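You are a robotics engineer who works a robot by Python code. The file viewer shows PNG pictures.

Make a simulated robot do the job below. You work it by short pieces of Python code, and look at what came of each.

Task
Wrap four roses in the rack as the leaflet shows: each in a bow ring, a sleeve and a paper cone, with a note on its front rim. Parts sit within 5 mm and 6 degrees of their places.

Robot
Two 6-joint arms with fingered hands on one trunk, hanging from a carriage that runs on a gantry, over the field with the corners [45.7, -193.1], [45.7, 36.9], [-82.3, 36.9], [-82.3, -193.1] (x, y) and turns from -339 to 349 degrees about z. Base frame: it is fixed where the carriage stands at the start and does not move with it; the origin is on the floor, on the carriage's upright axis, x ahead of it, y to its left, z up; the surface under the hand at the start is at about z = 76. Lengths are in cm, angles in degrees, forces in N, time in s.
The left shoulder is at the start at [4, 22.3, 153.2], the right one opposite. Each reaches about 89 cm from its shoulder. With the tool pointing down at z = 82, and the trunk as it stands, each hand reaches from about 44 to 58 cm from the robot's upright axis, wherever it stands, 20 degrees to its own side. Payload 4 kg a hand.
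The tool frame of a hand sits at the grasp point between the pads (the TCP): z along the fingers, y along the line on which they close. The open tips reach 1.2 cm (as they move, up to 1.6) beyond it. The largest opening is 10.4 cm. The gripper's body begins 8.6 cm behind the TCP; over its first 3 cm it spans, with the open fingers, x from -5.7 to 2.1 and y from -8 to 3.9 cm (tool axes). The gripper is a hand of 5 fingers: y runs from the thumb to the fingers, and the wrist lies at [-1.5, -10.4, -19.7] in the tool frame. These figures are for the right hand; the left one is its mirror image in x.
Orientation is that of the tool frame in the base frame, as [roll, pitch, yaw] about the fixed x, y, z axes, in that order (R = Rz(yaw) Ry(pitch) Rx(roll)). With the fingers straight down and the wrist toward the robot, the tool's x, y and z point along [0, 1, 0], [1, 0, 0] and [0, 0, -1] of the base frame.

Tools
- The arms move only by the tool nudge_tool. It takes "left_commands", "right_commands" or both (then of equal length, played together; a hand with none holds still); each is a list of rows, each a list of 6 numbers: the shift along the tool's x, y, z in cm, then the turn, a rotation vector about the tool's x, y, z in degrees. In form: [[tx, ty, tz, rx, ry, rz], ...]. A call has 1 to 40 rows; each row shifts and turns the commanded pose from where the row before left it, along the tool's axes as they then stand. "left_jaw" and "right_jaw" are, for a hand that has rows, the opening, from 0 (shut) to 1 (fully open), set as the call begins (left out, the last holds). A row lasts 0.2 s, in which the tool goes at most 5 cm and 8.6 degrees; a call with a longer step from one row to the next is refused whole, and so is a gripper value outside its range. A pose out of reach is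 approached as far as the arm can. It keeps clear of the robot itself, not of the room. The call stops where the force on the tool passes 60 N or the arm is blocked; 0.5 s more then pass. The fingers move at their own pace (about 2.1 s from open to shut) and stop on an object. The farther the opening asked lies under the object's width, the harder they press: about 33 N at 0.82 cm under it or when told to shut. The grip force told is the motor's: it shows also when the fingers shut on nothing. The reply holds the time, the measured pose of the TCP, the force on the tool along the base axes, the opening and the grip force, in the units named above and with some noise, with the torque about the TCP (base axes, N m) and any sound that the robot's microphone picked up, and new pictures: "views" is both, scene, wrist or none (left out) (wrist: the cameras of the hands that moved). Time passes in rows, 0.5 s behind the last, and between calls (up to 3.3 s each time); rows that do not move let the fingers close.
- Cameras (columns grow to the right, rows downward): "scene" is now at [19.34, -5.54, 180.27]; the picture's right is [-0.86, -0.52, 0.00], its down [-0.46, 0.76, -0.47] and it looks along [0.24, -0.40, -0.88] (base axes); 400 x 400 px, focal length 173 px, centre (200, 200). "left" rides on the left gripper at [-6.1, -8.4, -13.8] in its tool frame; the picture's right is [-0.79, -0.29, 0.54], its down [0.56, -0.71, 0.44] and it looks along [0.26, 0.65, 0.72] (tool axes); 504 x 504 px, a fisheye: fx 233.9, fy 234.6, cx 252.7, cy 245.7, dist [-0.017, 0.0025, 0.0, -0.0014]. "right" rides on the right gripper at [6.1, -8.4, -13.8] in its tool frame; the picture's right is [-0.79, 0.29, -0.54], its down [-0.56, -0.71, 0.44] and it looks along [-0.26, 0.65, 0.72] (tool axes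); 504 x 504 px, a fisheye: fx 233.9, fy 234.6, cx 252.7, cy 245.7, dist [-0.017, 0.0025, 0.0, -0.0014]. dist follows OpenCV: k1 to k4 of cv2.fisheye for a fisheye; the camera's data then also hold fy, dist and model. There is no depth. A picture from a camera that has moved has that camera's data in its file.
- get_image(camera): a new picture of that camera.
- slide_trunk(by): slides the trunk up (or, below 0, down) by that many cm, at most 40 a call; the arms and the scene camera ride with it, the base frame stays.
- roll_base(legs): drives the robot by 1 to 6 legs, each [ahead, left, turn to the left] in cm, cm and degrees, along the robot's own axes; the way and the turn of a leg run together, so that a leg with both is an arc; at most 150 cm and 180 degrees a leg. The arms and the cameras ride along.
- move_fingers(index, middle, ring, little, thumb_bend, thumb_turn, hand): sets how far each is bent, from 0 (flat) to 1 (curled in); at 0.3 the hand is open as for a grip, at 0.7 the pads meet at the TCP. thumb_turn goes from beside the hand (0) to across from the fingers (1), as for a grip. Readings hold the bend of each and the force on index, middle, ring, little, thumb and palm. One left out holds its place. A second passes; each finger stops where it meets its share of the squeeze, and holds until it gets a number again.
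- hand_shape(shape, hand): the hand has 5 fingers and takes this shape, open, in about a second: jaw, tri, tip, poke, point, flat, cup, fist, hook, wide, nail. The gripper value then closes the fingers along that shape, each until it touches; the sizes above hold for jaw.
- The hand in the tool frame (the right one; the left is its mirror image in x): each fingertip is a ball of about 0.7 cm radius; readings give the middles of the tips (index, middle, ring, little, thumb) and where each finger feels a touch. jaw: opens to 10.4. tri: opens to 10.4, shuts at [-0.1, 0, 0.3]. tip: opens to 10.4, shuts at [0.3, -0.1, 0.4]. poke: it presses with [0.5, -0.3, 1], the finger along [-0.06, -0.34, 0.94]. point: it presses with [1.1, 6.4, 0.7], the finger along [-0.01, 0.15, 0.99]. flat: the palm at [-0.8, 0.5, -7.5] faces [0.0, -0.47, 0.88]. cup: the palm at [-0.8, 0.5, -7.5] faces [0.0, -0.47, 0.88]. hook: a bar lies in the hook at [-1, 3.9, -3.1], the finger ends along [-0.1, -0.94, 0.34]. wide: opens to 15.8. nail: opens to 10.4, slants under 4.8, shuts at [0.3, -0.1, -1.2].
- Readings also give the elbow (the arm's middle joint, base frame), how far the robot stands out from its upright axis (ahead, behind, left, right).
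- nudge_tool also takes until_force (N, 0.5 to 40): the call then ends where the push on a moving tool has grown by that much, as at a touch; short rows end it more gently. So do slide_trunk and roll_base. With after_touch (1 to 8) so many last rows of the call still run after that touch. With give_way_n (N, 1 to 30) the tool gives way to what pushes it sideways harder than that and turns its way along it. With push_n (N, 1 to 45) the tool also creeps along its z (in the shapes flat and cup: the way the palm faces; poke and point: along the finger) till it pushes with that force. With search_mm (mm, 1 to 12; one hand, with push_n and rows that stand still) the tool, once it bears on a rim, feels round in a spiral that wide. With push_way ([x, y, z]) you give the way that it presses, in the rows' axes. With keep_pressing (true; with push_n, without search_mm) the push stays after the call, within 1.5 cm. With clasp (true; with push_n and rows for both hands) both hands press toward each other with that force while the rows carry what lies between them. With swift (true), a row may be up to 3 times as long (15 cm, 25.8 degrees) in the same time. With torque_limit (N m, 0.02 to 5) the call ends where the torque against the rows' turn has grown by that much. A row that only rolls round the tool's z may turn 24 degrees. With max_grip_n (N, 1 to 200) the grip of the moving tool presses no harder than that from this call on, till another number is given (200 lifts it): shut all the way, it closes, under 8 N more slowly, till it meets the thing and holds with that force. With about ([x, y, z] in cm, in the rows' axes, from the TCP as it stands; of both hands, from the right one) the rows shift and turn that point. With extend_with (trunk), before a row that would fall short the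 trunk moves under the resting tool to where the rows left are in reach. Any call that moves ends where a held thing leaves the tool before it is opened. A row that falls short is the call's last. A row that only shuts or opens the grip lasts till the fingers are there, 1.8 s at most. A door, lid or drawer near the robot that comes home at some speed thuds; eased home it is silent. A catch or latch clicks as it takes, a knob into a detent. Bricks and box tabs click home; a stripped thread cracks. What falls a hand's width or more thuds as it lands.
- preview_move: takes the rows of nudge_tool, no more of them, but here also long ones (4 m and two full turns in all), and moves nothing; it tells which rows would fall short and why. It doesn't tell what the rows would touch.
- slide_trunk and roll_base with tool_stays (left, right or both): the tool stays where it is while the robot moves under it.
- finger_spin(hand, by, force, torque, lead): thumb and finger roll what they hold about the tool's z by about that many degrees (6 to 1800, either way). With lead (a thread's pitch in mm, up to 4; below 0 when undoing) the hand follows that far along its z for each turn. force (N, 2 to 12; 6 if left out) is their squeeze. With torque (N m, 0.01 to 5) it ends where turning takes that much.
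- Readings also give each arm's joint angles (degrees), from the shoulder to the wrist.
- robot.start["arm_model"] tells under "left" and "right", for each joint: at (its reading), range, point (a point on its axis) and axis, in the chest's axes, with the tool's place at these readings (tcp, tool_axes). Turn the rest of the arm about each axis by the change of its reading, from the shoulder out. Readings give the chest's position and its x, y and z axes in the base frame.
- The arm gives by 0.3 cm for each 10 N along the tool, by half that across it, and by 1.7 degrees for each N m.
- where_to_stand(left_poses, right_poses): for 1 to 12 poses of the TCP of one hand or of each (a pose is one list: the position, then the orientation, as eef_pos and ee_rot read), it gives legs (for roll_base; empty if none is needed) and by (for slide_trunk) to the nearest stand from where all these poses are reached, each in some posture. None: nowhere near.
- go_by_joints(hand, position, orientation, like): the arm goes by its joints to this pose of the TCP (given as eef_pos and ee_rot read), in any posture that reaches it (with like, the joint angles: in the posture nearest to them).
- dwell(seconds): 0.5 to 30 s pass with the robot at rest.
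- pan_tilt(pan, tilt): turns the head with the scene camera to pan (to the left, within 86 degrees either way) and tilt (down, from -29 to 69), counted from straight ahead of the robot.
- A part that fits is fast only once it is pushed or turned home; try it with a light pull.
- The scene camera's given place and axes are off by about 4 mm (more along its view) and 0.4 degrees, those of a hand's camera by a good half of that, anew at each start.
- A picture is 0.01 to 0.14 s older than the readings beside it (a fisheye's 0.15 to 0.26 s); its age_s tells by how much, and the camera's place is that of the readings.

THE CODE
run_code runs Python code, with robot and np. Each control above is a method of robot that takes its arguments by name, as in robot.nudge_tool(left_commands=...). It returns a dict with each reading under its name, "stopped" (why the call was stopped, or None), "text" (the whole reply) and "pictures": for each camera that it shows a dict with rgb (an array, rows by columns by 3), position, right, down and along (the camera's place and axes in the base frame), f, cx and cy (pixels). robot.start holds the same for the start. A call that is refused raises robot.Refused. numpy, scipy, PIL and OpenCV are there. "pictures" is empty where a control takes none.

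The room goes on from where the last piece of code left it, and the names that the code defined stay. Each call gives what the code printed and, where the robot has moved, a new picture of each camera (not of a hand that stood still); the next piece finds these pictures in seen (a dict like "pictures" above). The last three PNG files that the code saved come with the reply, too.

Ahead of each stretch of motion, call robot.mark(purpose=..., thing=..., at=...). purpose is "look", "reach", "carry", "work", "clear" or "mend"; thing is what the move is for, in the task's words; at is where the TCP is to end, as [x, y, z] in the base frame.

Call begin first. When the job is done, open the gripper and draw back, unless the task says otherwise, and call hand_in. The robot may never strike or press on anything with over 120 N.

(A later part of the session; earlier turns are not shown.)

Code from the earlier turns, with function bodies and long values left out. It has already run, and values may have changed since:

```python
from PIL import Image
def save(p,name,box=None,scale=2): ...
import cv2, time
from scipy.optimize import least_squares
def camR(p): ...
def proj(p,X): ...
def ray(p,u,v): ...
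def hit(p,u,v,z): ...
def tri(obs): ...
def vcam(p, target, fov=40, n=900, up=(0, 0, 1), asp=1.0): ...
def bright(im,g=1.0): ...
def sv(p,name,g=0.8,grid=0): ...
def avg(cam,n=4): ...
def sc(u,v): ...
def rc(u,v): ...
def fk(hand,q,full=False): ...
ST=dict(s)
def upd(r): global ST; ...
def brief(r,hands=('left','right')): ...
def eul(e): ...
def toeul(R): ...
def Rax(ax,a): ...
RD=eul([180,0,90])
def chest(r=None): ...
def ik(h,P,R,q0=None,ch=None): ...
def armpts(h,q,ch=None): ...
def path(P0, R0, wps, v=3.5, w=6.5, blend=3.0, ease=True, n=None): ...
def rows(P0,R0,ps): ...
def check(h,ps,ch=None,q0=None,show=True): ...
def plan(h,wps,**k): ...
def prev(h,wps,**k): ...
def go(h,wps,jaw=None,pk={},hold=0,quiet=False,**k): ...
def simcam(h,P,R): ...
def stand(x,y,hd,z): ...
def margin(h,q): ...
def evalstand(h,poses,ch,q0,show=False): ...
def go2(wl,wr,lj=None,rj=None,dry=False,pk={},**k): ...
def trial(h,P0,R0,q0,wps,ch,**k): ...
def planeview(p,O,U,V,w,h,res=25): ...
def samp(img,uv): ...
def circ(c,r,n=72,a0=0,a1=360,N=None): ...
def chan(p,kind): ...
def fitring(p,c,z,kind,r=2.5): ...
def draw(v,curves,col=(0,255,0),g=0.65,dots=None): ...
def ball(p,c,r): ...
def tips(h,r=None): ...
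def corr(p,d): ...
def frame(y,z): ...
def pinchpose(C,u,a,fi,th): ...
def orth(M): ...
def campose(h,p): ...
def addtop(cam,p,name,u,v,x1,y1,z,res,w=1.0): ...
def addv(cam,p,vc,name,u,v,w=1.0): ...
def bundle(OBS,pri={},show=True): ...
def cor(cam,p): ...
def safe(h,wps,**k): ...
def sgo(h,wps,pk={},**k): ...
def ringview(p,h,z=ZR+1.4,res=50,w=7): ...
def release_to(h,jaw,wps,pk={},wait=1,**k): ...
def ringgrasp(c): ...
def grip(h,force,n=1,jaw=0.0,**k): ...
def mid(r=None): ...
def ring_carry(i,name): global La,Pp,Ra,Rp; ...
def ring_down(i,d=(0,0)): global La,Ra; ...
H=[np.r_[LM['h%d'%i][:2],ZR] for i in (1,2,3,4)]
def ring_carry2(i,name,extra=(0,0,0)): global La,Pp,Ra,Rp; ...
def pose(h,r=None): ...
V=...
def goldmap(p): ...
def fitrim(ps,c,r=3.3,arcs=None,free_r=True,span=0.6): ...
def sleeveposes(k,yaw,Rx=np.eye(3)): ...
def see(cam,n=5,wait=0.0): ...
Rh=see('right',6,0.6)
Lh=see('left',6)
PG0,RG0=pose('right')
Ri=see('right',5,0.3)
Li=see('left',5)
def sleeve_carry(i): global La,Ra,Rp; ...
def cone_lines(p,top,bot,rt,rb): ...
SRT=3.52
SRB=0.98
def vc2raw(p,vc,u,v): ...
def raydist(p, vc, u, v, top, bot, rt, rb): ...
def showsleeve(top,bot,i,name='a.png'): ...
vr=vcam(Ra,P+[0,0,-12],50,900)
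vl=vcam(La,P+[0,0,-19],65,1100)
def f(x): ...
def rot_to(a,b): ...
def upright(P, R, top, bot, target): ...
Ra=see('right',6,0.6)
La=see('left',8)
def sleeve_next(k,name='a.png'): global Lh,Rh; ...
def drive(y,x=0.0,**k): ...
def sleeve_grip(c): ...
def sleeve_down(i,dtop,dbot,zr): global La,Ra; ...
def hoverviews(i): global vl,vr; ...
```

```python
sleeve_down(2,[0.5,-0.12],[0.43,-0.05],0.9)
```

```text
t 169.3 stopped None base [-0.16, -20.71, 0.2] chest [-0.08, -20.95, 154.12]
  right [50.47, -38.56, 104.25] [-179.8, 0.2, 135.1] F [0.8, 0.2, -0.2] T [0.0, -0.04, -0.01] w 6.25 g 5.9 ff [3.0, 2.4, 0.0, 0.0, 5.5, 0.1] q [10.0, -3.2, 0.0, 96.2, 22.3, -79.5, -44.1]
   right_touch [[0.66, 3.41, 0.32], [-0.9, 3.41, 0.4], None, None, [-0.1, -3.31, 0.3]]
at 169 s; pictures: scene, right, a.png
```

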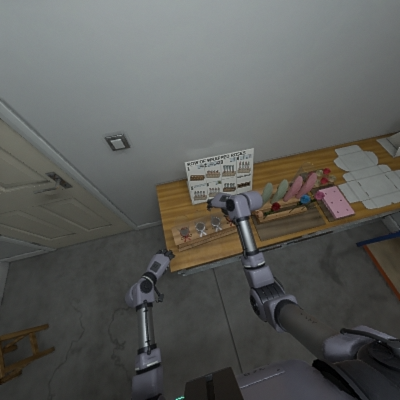

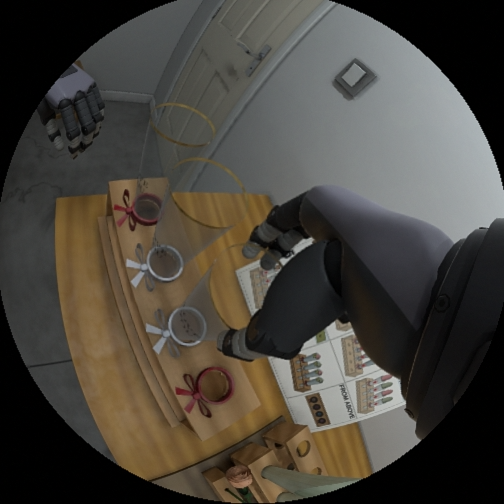

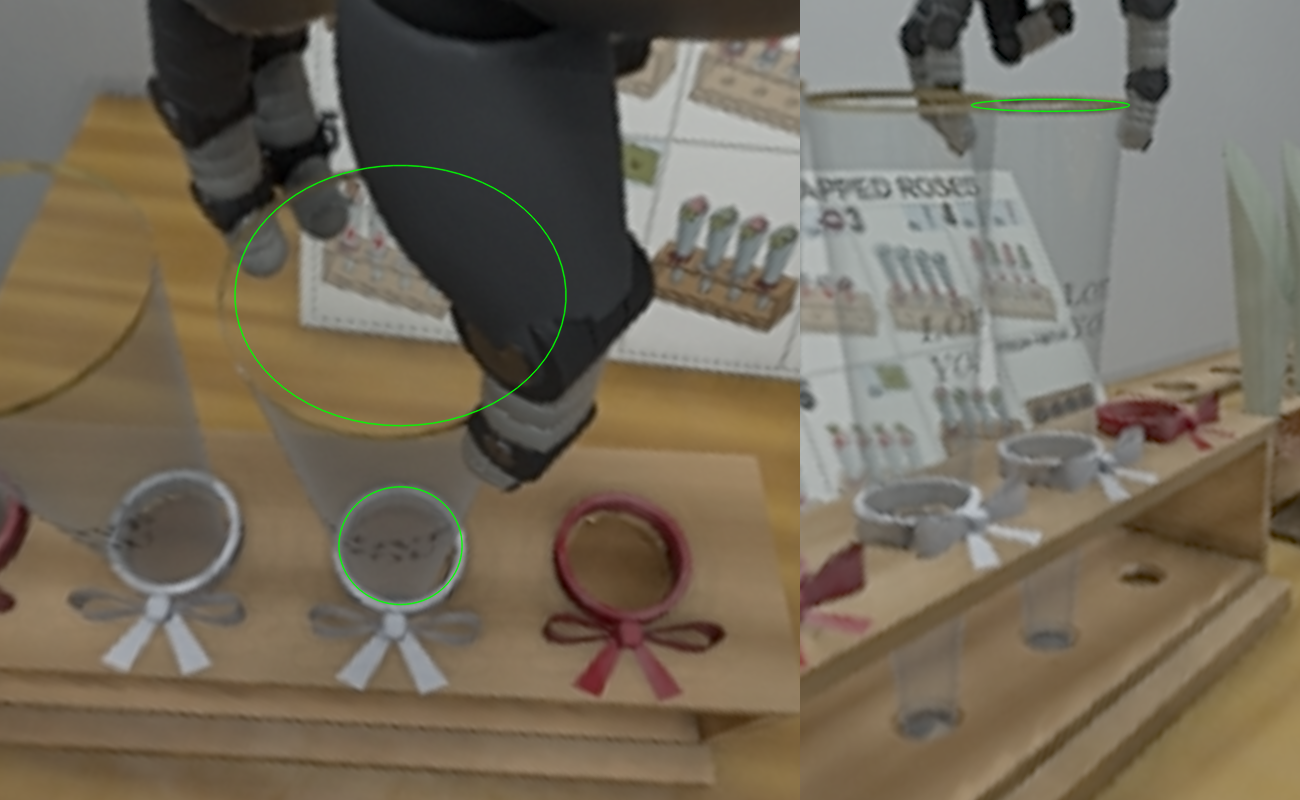

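```python
Lh3=Lh;Rh3=Rh
sleeve_next(3)
```

```text
right 8 rows; err 0.0 qmin [ 10.  -4.   0.  74.  22. -87. -43.] qmax [ 32.   8.   0. 102.  32. -78. -40.] maxstep 7.0 end [ 32.   8.   0.  74.  32. -78. -42.]
t 172.8 stopped None base [-0.16, -20.71, 0.2] chest [-0.09, -20.95, 154.12]
  right [62.41, -47.96, 109.98] [179.8, -0.1, 129.8] F [0.2, 1.1, 0.5] T [-0.03, -0.02, 0.0] w 9.29 g 0.1 ff [0.0, 0.0, 0.1, 0.0, 0.0, 0.1] q [31.7, 8.7, 0.0, 73.7, 32.4, -77.5, -41.5]
drive [-0.2, -67.85, 0.0] None 175.8
right 4 rows; err 0.0 qmin [ 32.   8.   0.  67.  32. -76. -45.] qmax [ 33.   9.   0.  72.  32. -73. -42.] maxstep 2.3 end [ 33.   8.   0.  67.  32. -73. -45.]
t 177.0 stopped None base [-0.2, -67.9, 0.0] chest [-0.1, -67.92, 154.25]
  right [62.83, -94.59, 107.13] [179.6, -0.2, 130.2] F [0.3, 0.0, 0.4] T [-0.03, 0.04, -0.03] w 9.29 g 0.0 ff [0.0, 0.0, 0.1, 0.0, 0.1, 0.0] q [32.4, 7.9, 0.0, 67.5, 32.7, -72.9, -44.9]
  off [-0.07  0.15  0.17] [ 0.31 -0.15  0.17]
at 177 s; pictures: scene, right, left, a.png
```

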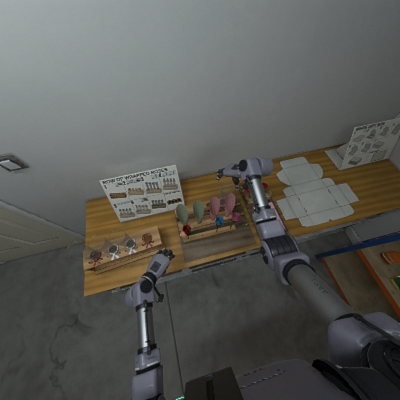

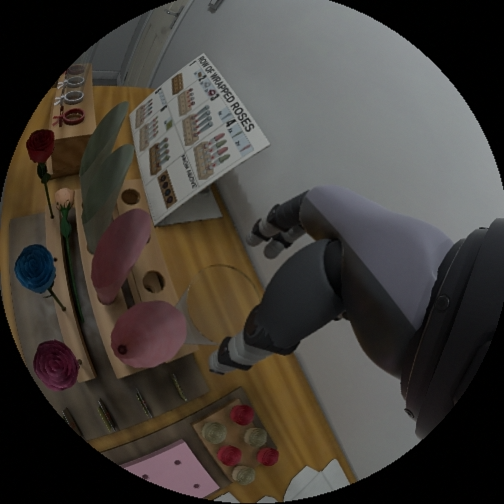

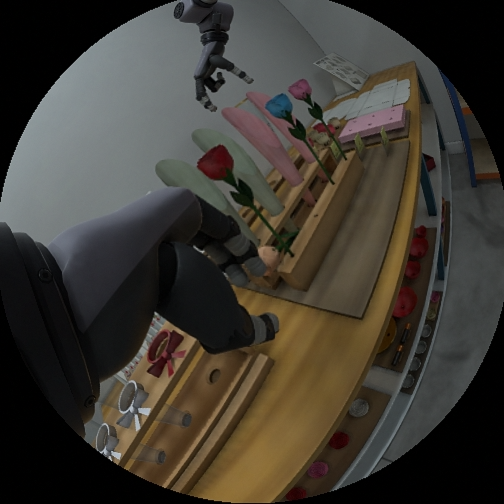

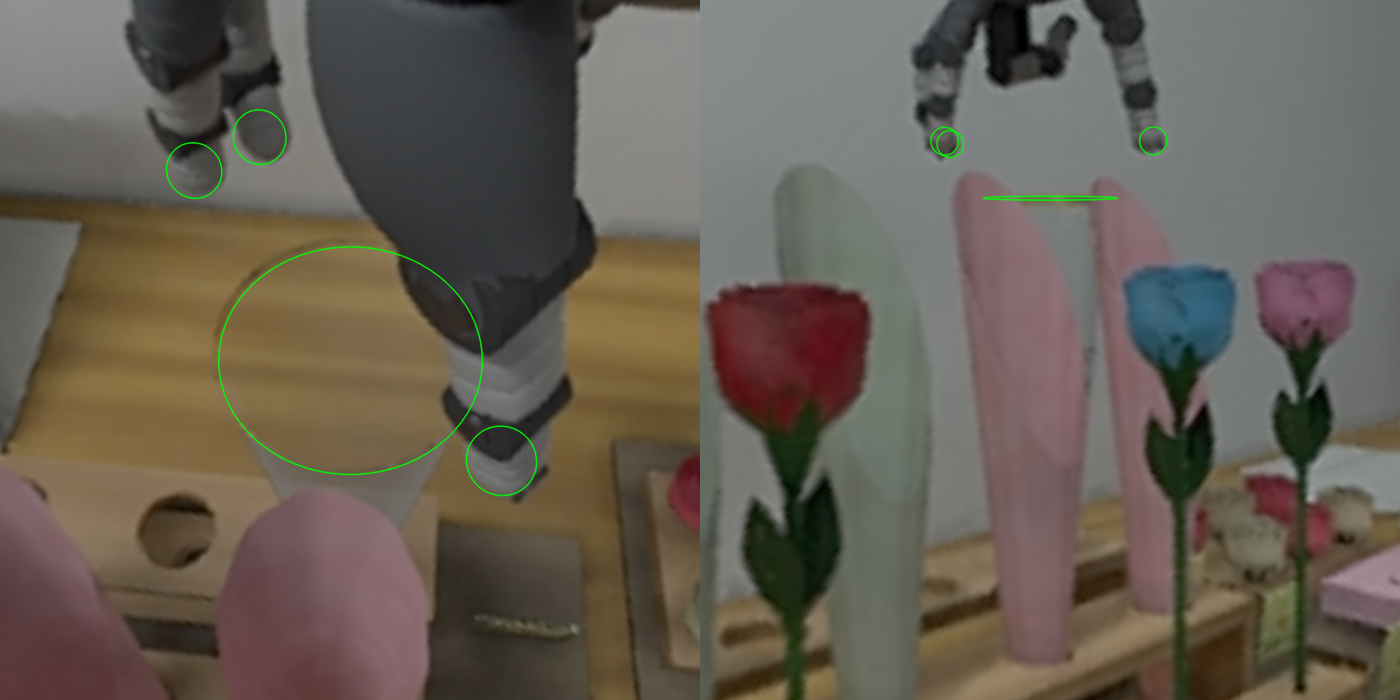

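```python
Lh4=Lh;Rh4=Rh
sleeve_grip([63.0,-94.72])
Rh4b=see('right',6,0.3)
sleeve_carry(3);hoverviews(3)
```

```text
t 178.2 stopped None base [-0.2, -67.9, 0.0] chest [-0.1, -67.92, 154.25]
  right [62.76, -94.87, 102.89] [-179.9, -0.1, 129.7] F [0.0, 0.4, -0.6] T [0.0, -0.04, 0.0] w 9.29 g 0.0 ff [0.0, 0.1, 0.0, 0.0, 0.1, 0.0] q [33.3, 7.3, 0.0, 58.5, 33.0, -66.1, -48.9]
  off [-0.07 -0.14 -0.14] [-0.06  0.09 -0.34]
t 180.9 stopped None base [-0.2, -67.9, 0.0] chest [-0.1, -67.92, 154.25]
  right [62.75, -94.86, 102.9] [-179.9, -0.1, 129.7] F [0.2, -0.3, -0.4] T [-0.01, -0.01, -0.01] w 6.25 g 5.9 ff [2.5, 3.1, 0.1, 0.1, 5.5, 0.0] q [33.2, 7.3, 0.0, 58.7, 32.9, -66.1, -48.9]
   left_mean force [-0.1, 0.03, 0.01]
   right_mean force [-0.17, 0.09, -0.1]
   right_touch [[0.63, 2.95, 0.35], [-0.95, 3.02, 0.42], None, None, [-0.12, -3.68, 0.16]]
[[0.84, 3.5, 0.35], [-0.98, 3.5, 0.34], [-2.62, -0.62, -6.24], [-4.24, -0.93, -6.78], [0.01, -4.25, 0.32]]
right 9 rows; err 0.0 qmin [ 32.  -2.   0.  61.  23. -91. -48.] qmax [ 36.   8.   0.  84.  33. -68. -36.] maxstep 5.3 end [ 36.  -2.   0.  84.  23. -91. -38.]
t 183.2 stopped None base [-0.2, -67.9, 0.0] chest [-0.1, -67.92, 154.25]
  right [62.42, -85.85, 118.43] [-179.6, 0.0, 135.1] F [-0.6, -0.5, 0.0] T [0.0, 0.01, 0.03] w 6.2 g 6.1 ff [2.6, 3.1, 0.0, 0.0, 5.4, 0.0] q [36.0, -2.5, 0.0, 83.2, 22.6, -91.2, -38.0]
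   right_touch [[0.77, 3.0, 0.41], [-0.86, 2.99, 0.31], None, None, [-0.11, -3.62, 0.12]]
  off [ 0.03  0.08 -0.06] [-0.31  0.25  0.07]
drive [-0.08, -29.99, 0.3] None 185.7
right 7 rows; err 0.0 qmin [  18.   -3.    0.   85.   22. -100.  -38.] qmax [ 35.  -3.   0. 110.  22. -92. -35.] maxstep 5.6 end [  18.   -3.    0.  110.   22. -100.  -35.]
t 187.4 stopped None base [0.24, -29.6, -0.1] chest [0.15, -29.83, 154.2]
  right [51.57, -47.73, 117.48] [179.7, 0.0, 135.0] F [0.9, 0.1, -0.8] T [0.0, 0.01, 0.0] w 6.16 g 6.0 ff [2.7, 3.2, 0.0, 0.0, 5.7, 0.0] q [18.0, -3.3, 0.0, 110.7, 22.5, -99.8, -35.1]
   right_touch [[0.68, 2.96, 0.45], [-0.86, 2.98, 0.41], None, None, [-0.12, -3.71, 0.22]]
  off [-0.06 -0.    0.02] [ 0.15 -0.31 -0.01]
at 187 s; pictures: scene, right, left, a.png, b.png
```

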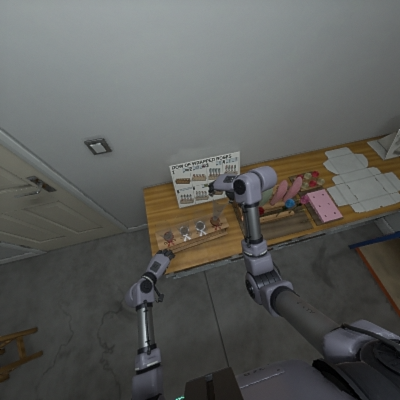

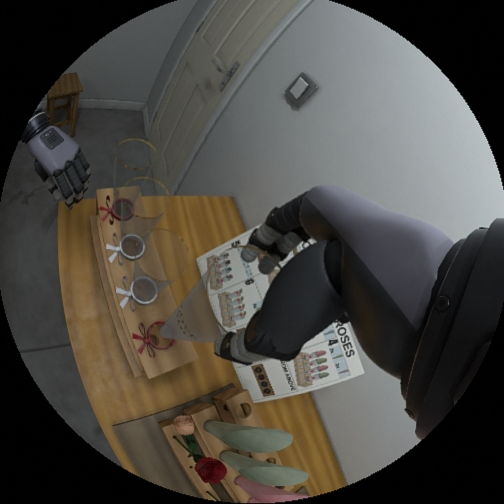

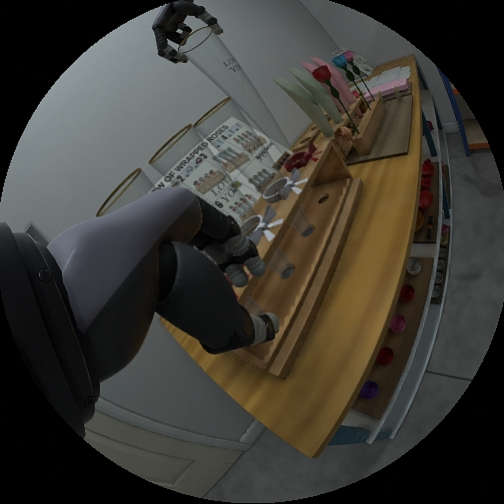

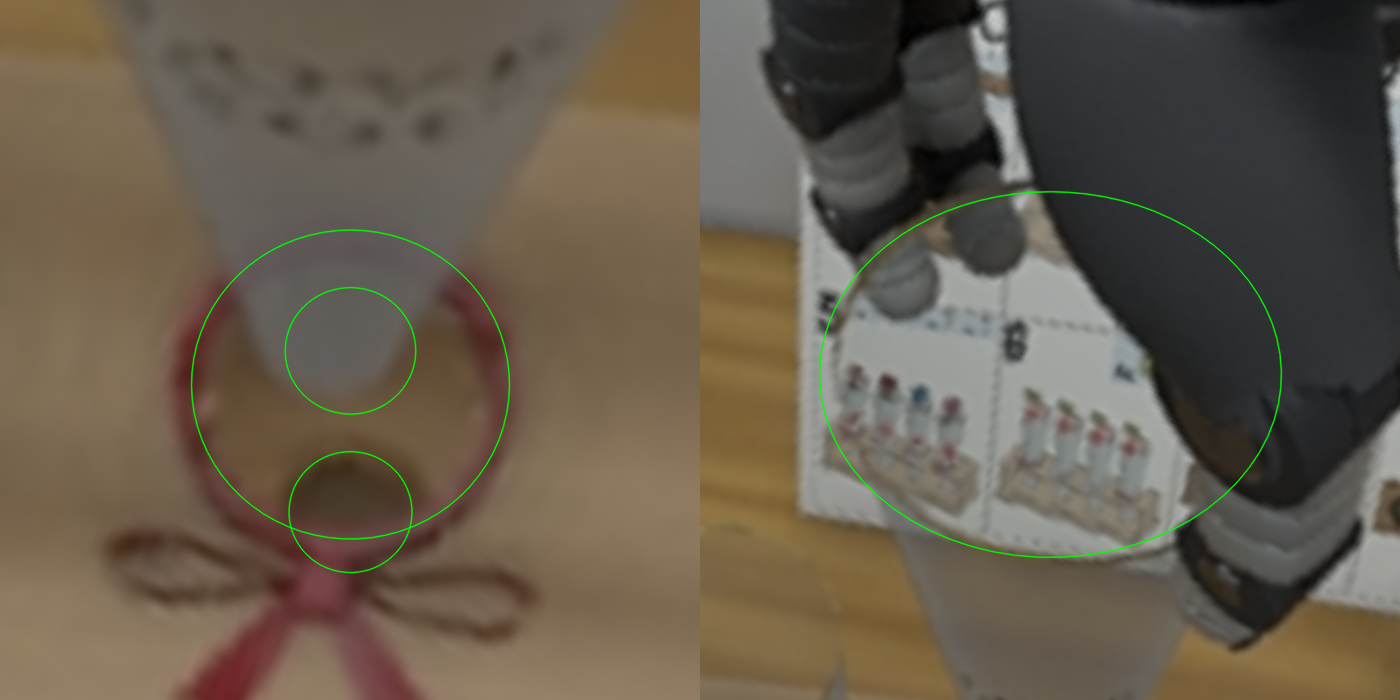

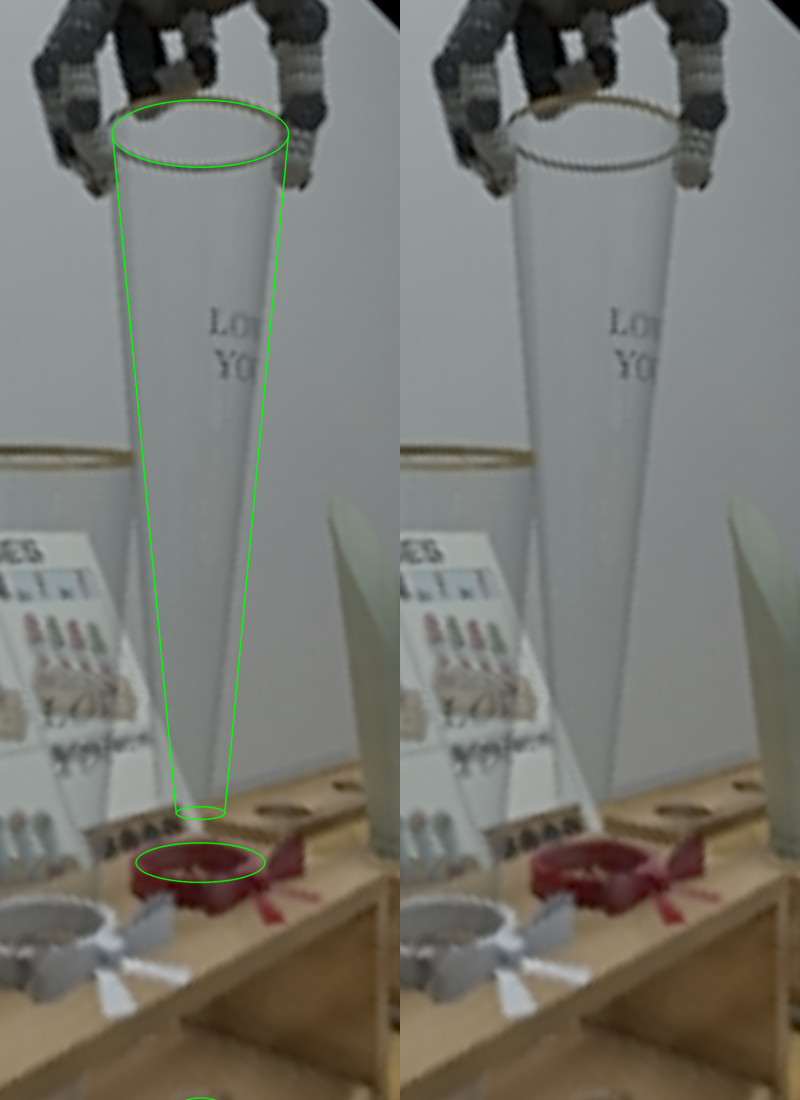

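```python
sleeve_down(3,[0.18,-0.28],[0.3,0.3],0.9)
v=vcam(Lh3,[56,-74,94],45,1000);sv(v,'b.png',0.7,100);vA=v
v=vcam(Rh4b,[55,-90,98],70,1000);sv(v,'c.png',0.7,100);vB=v
```

```text
t 190.2 stopped None base [0.24, -29.6, -0.1] chest [0.15, -29.82, 154.2]
  right [51.25, -47.57, 104.18] [-179.2, 0.7, 135.0] F [1.0, -0.4, -1.0] T [0.03, -0.03, 0.0] w 6.16 g 5.7 ff [2.6, 3.3, 0.0, 0.0, 5.7, 0.0] q [11.3, -3.6, 0.0, 94.6, 21.2, -79.3, -44.3]
   right_touch [[0.8, 3.02, 0.4], [-0.93, 3.06, 0.4], None, None, [-0.07, -3.73, 0.25]]
at 190 s; pictures: scene, right, a.png, b.png, c.png
```

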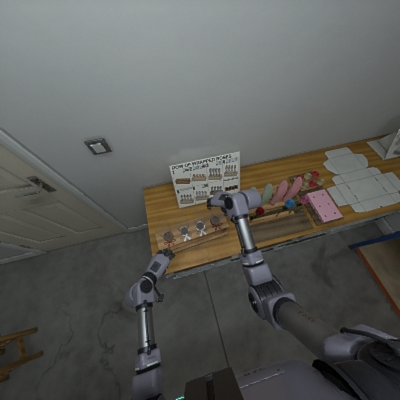

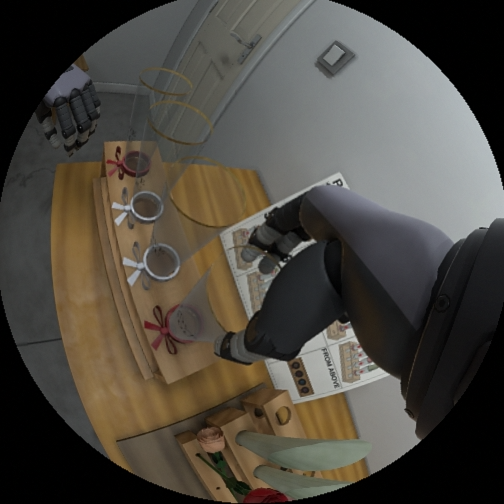

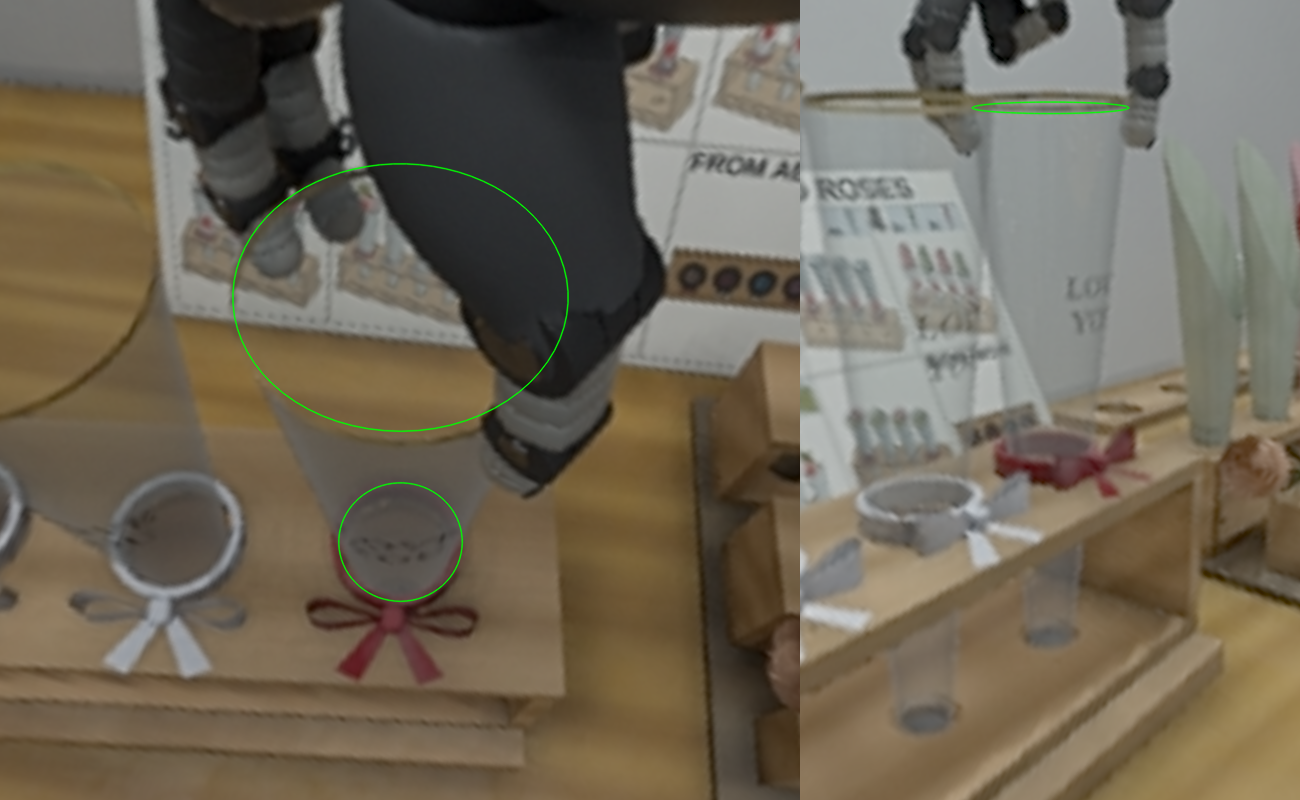

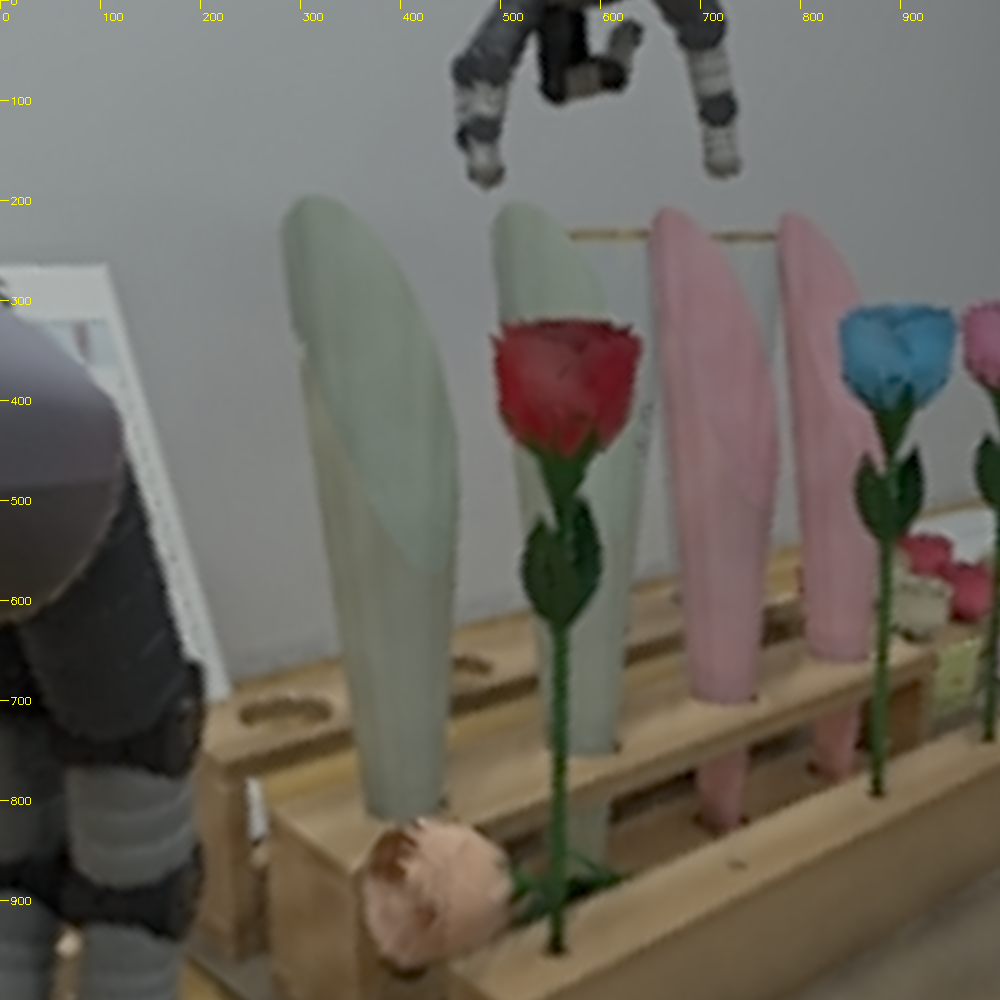

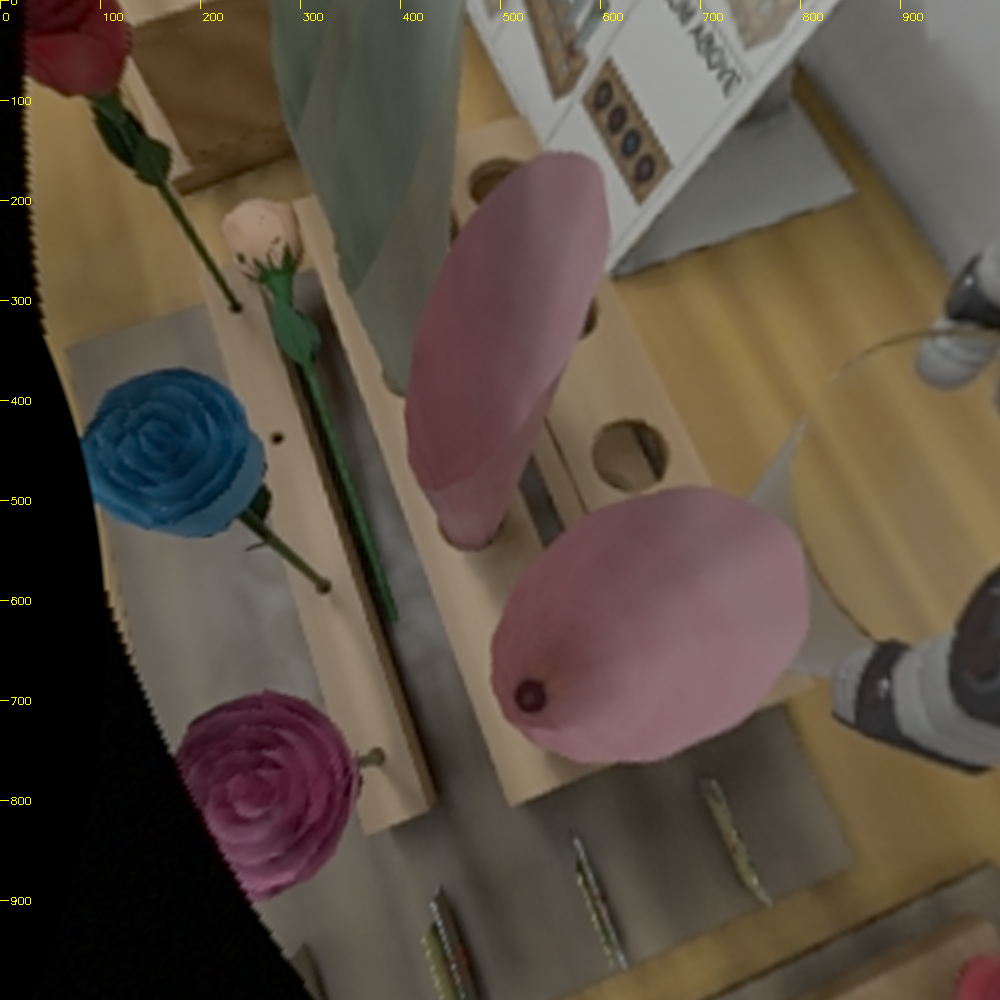

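```python
def conemodel(x,par,n=73):
    # x: bottom x,y, lean x,y (deg), yaw ; par: r0,k,zc,A
    r0,k,zc,A=par;th=np.linspace(-np.pi,np.pi,n)
    zz=np.full(n,zc)
    for _ in range(12): zz=zc+A*(r0+k*zz)*np.cos(th)
    r=r0+k*zz;X=np.c_[r*np.cos(th),r*np.sin(th),zz]
    M=Rax('y',x[2])@Rax('x',-x[3])@Rax('z',x[4])
    return X@M.T+[x[0],x[1],77.2],M
V1=vcam(V['R1'],[60,-82,101],55,1100,asp=0.6);V9=vcam(V['R9'],[56,-88,93],60,1100)
def outline_res(x,par,obs):
    X,_=conemodel(x,par,361);out=[]
    for vc,pts in obs:
        uv=proj(vc,X);sc_=np.linalg.norm(X.mean(0)-vc['position'])/vc['f']
        for q in pts: out.append(np.linalg.norm(uv-q,axis=1).min()*sc_)
    return out
ob3=[(vB,[(570,152),(600,170),(610,230),(560,375),(510,455),(460,484),(425,478),(407,430),(420,330),(460,235),(520,165)]),
     (V9,[(480,170),(430,200),(402,280),(410,400),(505,597),(465,560),(570,270),(535,200)]),
     (V1,[(650,292),(590,320),(556,420),(552,520),(712,420),(700,335),(670,580)]),
     (vA,[(668,207),(700,228),(745,305),(775,420),(760,505),(657,240)])]
ob4=[(vB,[(690,486),(770,510),(808,590),(795,665),(720,735),(620,762),(540,745),(492,660),(520,575),(600,505)]),
     (V1,[(905,332),(845,360),(800,470),(975,450),(955,360)]),
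     (V9,[(775,580),(740,555),(690,430),(670,310)]),(vA,[(792,211),(825,232),(858,290),(781,240)])]
def f(z):
    par=z[10:];a=z[:5];b=z[5:10]
    rr=outline_res(a,par,ob3)+outline_res(b,par,ob4)
    rr+=list(a[2:4]*0.1)+list(b[2:4]*0.1)+[a[4]*0.02,b[4]*0.02,(par[1]-0.093)*30]
    rr+=list((proj(vB,[b[0],b[1],77.4])-[530,695])*0.05)
    return rr
o=least_squares(f,[54.6,-86.3,0,0,0,54.5,-94.7,0,0,0,0.75,0.093,20,2.4],diff_step=None,x_scale=[1]*11+[.02,1,.2]);print(o.x,np.sqrt(np.mean(o.fun**2)))
CPAR=o.x[10:];X3,_=conemodel(o.x[:5],CPAR);X4,_=conemodel(o.x[5:10],CPAR);print(X3[36],X3[0],X4[36],X4[0])
ims=[cv2.resize(draw(v,[X3,X4],g=0.7),(650,650)) for v in (vA,vB)]
Image.fromarray(np.hstack(ims)).save('a.png')
for bx in (0,-5):
  for yr in (-20,-30):
    print(bx,yr);Rc_=Rax('y',4)@RD
    evalstand('right',[([58,yr,104.3],Rc_),([58,yr,136],Rc_),([53,yr,136],Rax('z',5)@Rc_),([53,yr,106],Rax('z',5)@Rc_)],stand(bx,0,0,162),ST['right_joint angles'],True)
```

```text
[ 55.93 -85.81  -1.44  -1.08   2.44  55.03 -94.54   0.44  -0.52   0.95   0.86   0.09  20.46   2.11] 0.14974748081681458
[ 58.66 -86.18 104.97] [ 53.24 -86.2   92.73] [ 58.66 -94.73 104.86] [ 52.85 -94.72  92.81]
0 -20
[ 58.  -20.  104.3] [ 20.  -8.   0.  64. -10. -51.   5.] 0.0 elbow [ 18. -18. 131.]
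[ 58 -20 136] [  35.  -13.    0.  102.  -13. -103.   -3.] 0.0 elbow [ 26. -15. 136.]
[ 53 -20 136] [  30.  -14.    0.  113.  -12. -109.   -9.] 0.0 elbow [ 23. -14. 135.]
[ 53 -20 106] [ 10.  -9.   0.  81.  -6. -58.  -4.] 0.0 elbow [ 13. -17. 129.]
0 -30
[ 58.  -30.  104.3] [ 20.   3.   0.  64.   4. -52.  -2.] 0.0 elbow [ 19. -24. 131.]
[ 58 -30 136] [  34.    6.    0.  103.    6. -105.    1.] 0.0 elbow [ 26. -26. 135.]
[ 53 -30 136] [  28.    9.    0.  116.   13. -110.    1.] 0.0 elbow [ 23. -28. 133.]
[ 53 -30 106] [ 11.   5.   0.  81.   9. -59.  -7.] 0.0 elbow [ 13. -25. 129.]
-5 -20
[ 58.  -20.  104.3] [ 31.  -7.   0.  46. -10. -44.   7.] 0.0 elbow [ 19. -18. 134.]
[ 58 -20 136] [ 41. -11.   0.  89. -11. -98.   0.] 0.0 elbow [ 24. -16. 139.]
[ 53 -20 136] [  35.  -12.    0.  102.   -9. -104.   -6.] 0.0 elbow [ 21. -15. 136.]
[ 53 -20 106] [ 19.  -7.   0.  68.  -5. -55.  -3.] 0.0 elbow [ 13. -18. 131.]
-5 -30
[ 58.  -30.  104.3] [ 32.   3.   0.  46.   4. -45.  -3.] 0.0 elbow [ 20. -24. 134.]
[ 58 -30 136] [ 41.   5.   0.  90.   5. -99.   0.] 0.0 elbow [ 24. -25. 138.]
[ 53 -30 136] [  34.    7.    0.  104.   10. -105.   -2.] 0.0 elbow [ 21. -27. 136.]
[ 53 -30 106] [ 20.   4.   0.  68.   9. -56.  -8.] 0.0 elbow [ 14. -25. 131.]
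at 190 s; pictures: a.png
```

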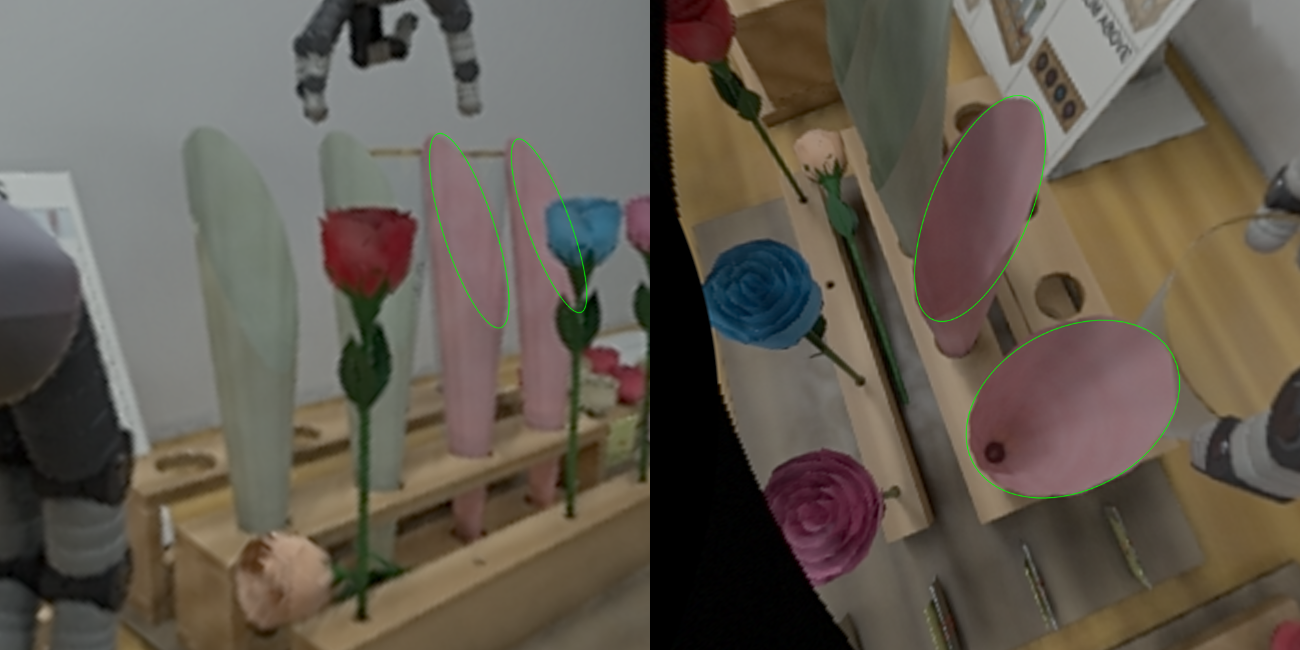

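```python
Rc_=Rax('z',-0.7)@Rax('y',5)@RD
CT=[np.array([58.9,-69.35,105.]),np.array([58.78,-77.8,105.]),np.array([58.66,-86.22,105.]),np.array([58.6,-94.7,105.])]
P,R=pose('right');by=ST['robot x, y, heading'][1]
robot.mark(purpose='clear',thing='sleeve',at=[57,-55,110])
release_to('right',0.88,[(P+[0,0,4.5],R,1.5),([58,by-26,110],Rc_)],wait=2)
robot.mark(purpose='reach',thing='green paper cone',at=[58.9,-69.4,104.5])
r=upd(robot.slide_trunk(by=7.5));print(r['chest position'],r['trunk travel left (down, up)'])
drive(CT[0][1]+26,x=-3)
r=sgo('right',[(CT[0]+[0.2,0,2.8],Rc_)],jaw=0.28,pk=dict(v=2))
def coneview(k):
    global Rh,Lh,vh,vl
    Rh=see('right',6,0.6);Lh=see('left',8)
    P,R=pose('right');T=np.array(ST['right_fingertips'])@R.T+P;print(T[[0,1,4]])
    X,_=conemodel([CT[k][0]-3.4,CT[k][1],0,0,-0.7],CPAR)
    vh=vcam(Rh,CT[k]-[2,0,3],50,750);i1=draw(vh,[X,CT[k][None]]+[ball(vh,T[i],.7) for i in(0,1,4)],g=0.75)
    vl=vcam(Lh,CT[k]-[1,0,2],20,750);i2=draw(vl,[X,CT[k][None]]+[ball(vl,T[i],.7) for i in(0,1,4)],g=0.75)
    sv(np.hstack([i1,i2[:,75:675]]),'a.png',1,100)
coneview(0)
```

```text
right 10 rows; err 0.0 qmin [ 12.  -4.   0.  89.  -2. -86. -43.] qmax [ 21.  -2.   0. 100.  21. -77.   1.] maxstep 6.3 end [ 21.  -2.   0.  89.  -2. -77.   1.]
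t 194.0 stopped None base [0.24, -29.61, -0.1] chest [0.15, -29.83, 154.2]
  right [57.93, -55.69, 109.86] [-175.0, 0.3, 89.4] F [-0.5, 0.0, 0.5] T [-0.01, -0.04, -0.01] w 9.09 g 0.1 ff [0.0, 0.1, 0.1, 0.1, 0.0, 0.0] q [20.7, -2.1, 0.0, 88.6, -2.7, -77.3, 0.7]
[0.06, -29.87, 161.62] [-79.0, 1.0]
drive [-3.46, -43.4, 0.1] None 197.0
right 7 rows; err 0.0 qmin [ 21.  -2.   0.  60.  -3. -76.   1.] qmax [ 28.  -2.   0.  87.  -2. -56.   2.] maxstep 6.0 end [ 28.  -2.   0.  60.  -2. -56.   2.]
t 199.0 stopped None base [-3.47, -43.45, 0.1] chest [-3.18, -43.8, 161.59]
  right [59.19, -69.3, 107.82] [-175.0, -0.3, 89.5] F [-0.4, -0.1, 0.0] T [0.0, 0.0, -0.01] w 2.87 g 0.0 ff [0.1, 0.0, 0.1, 0.0, 0.0, 0.0] q [27.9, -1.7, 0.0, 59.5, -2.1, -55.6, 1.7]
  off [0.05 0.02 0.01] [0.25 0.08 0.13]
[[ 61.25 -68.56 107.24]
 [ 61.21 -70.32 107.25]
 [ 56.99 -69.32 107.73]]
at 199 s; pictures: scene, right, left, a.png
```

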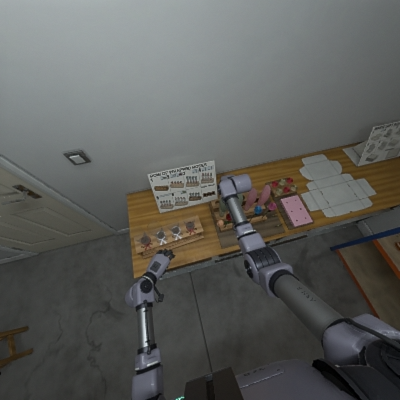

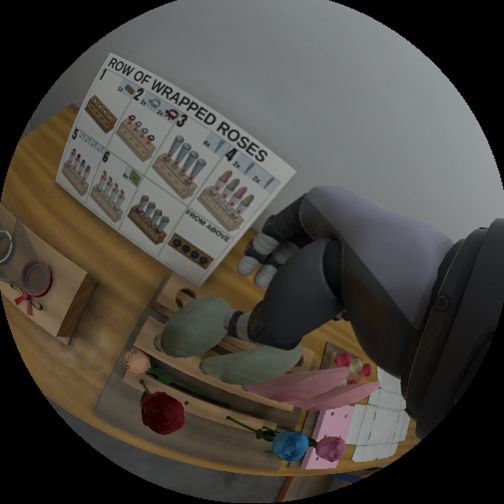

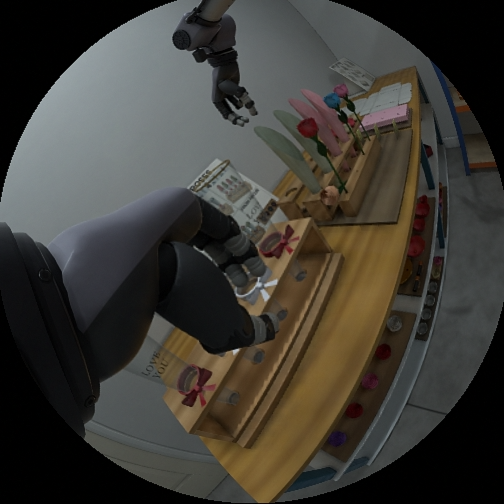

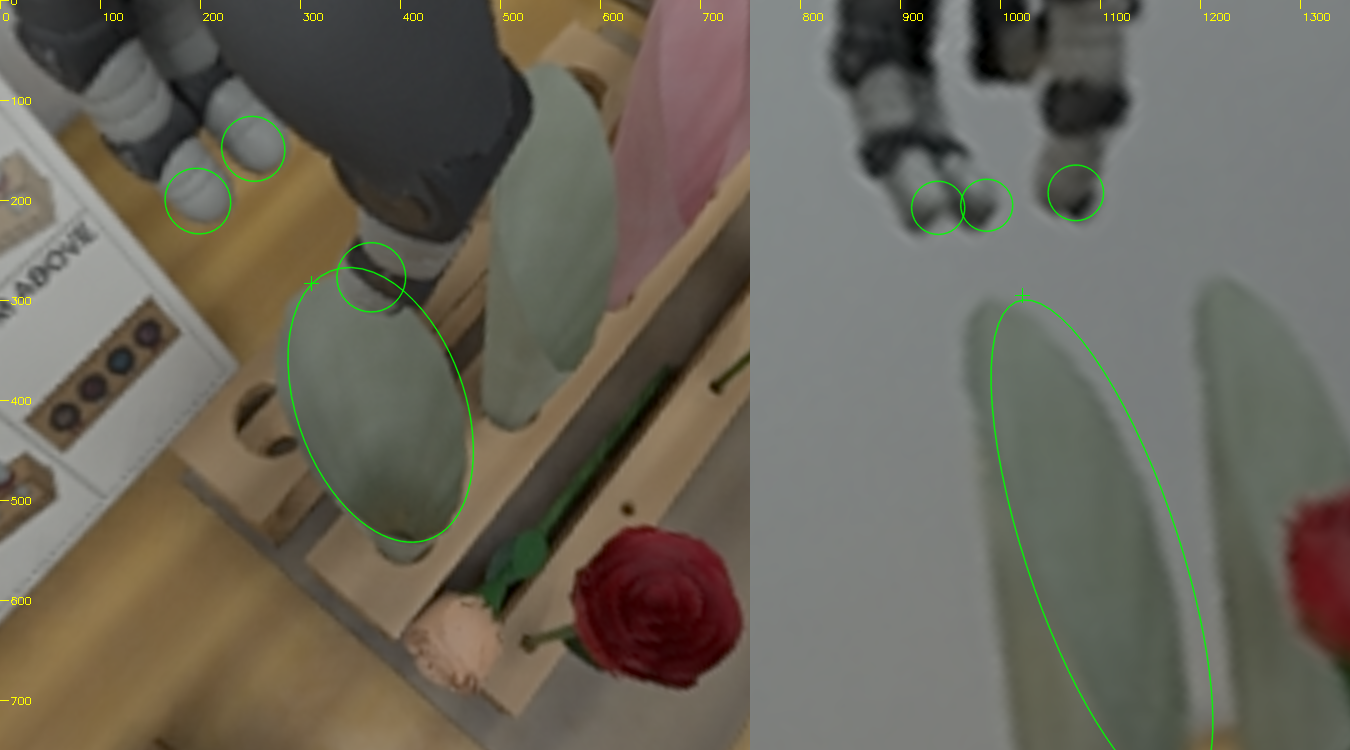

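```python
def cone_grip(c):
    global PG0,RG0,Ri,Li
    Pg=np.array([c[0]-0.05,c[1]+0.08,104.42])
    go('right',[(Pg,Rc_)],pk=dict(v=1.2))
    r=grip('right',7,n=4);print(r['right_fingertips'])
    PG0,RG0=pose('right');Ri=see('right',5,0.3);Li=see('left',6)
    X,_=conemodel([c[0]-3.4,c[1],0,0,-0.7],CPAR)
    vh=vcam(Ri,np.array(c)-[2,0,3],50,750);i1=draw(vh,[X],g=0.75)
    vl=vcam(Li,np.array(c)-[1,0,2],20,750);i2=draw(vl,[X],g=0.75)
    sv(np.hstack([i1,i2[:,75:675]]),'a.png',1,100)
cone_grip([59.1,-69.2,105])
```

```text
t 200.5 stopped None base [-3.02, -43.79, 0.1] chest [-3.18, -43.8, 161.59]
  right [59.12, -69.26, 104.35] [-175.1, 0.1, 89.2] F [0.2, 0.2, 0.8] T [0.01, 0.0, -0.04] w 3.0 g 0.0 ff [0.1, 0.0, 0.0, 0.0, 0.1, 0.0] q [29.1, -1.8, 0.0, 51.0, -3.2, -48.0, 2.7]
  off [ 0.03 -0.14 -0.01] [-0.09 -0.09 -0.16]
t 203.0 stopped None base [-3.02, -43.79, 0.1] chest [-3.18, -43.8, 161.59]
  right [59.15, -69.28, 104.34] [-175.1, 0.1, 89.2] F [0.0, -0.1, 0.8] T [0.03, -0.03, 0.0] w 0.0 g 6.6 ff [3.9, 2.3, 0.0, 0.0, 6.2, 0.0] q [29.1, -1.8, 0.0, 50.9, -3.2, -48.0, 2.7]
   left_mean force [-0.06, 0.01, -0.02]
   right_mean force [-0.03, 0.1, -0.04]
   right_touch [[0.51, 0.0, 0.35], [-0.86, -0.31, 0.28], None, None, [0.13, -0.23, 0.31]]
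[[0.64, 0.4, 0.34], [-0.95, 0.15, 0.29], [-2.62, -0.67, -6.21], [-4.2, -0.98, -6.74], [-0.05, -0.72, 0.25]]
at 203 s; pictures: scene, right, a.png
```

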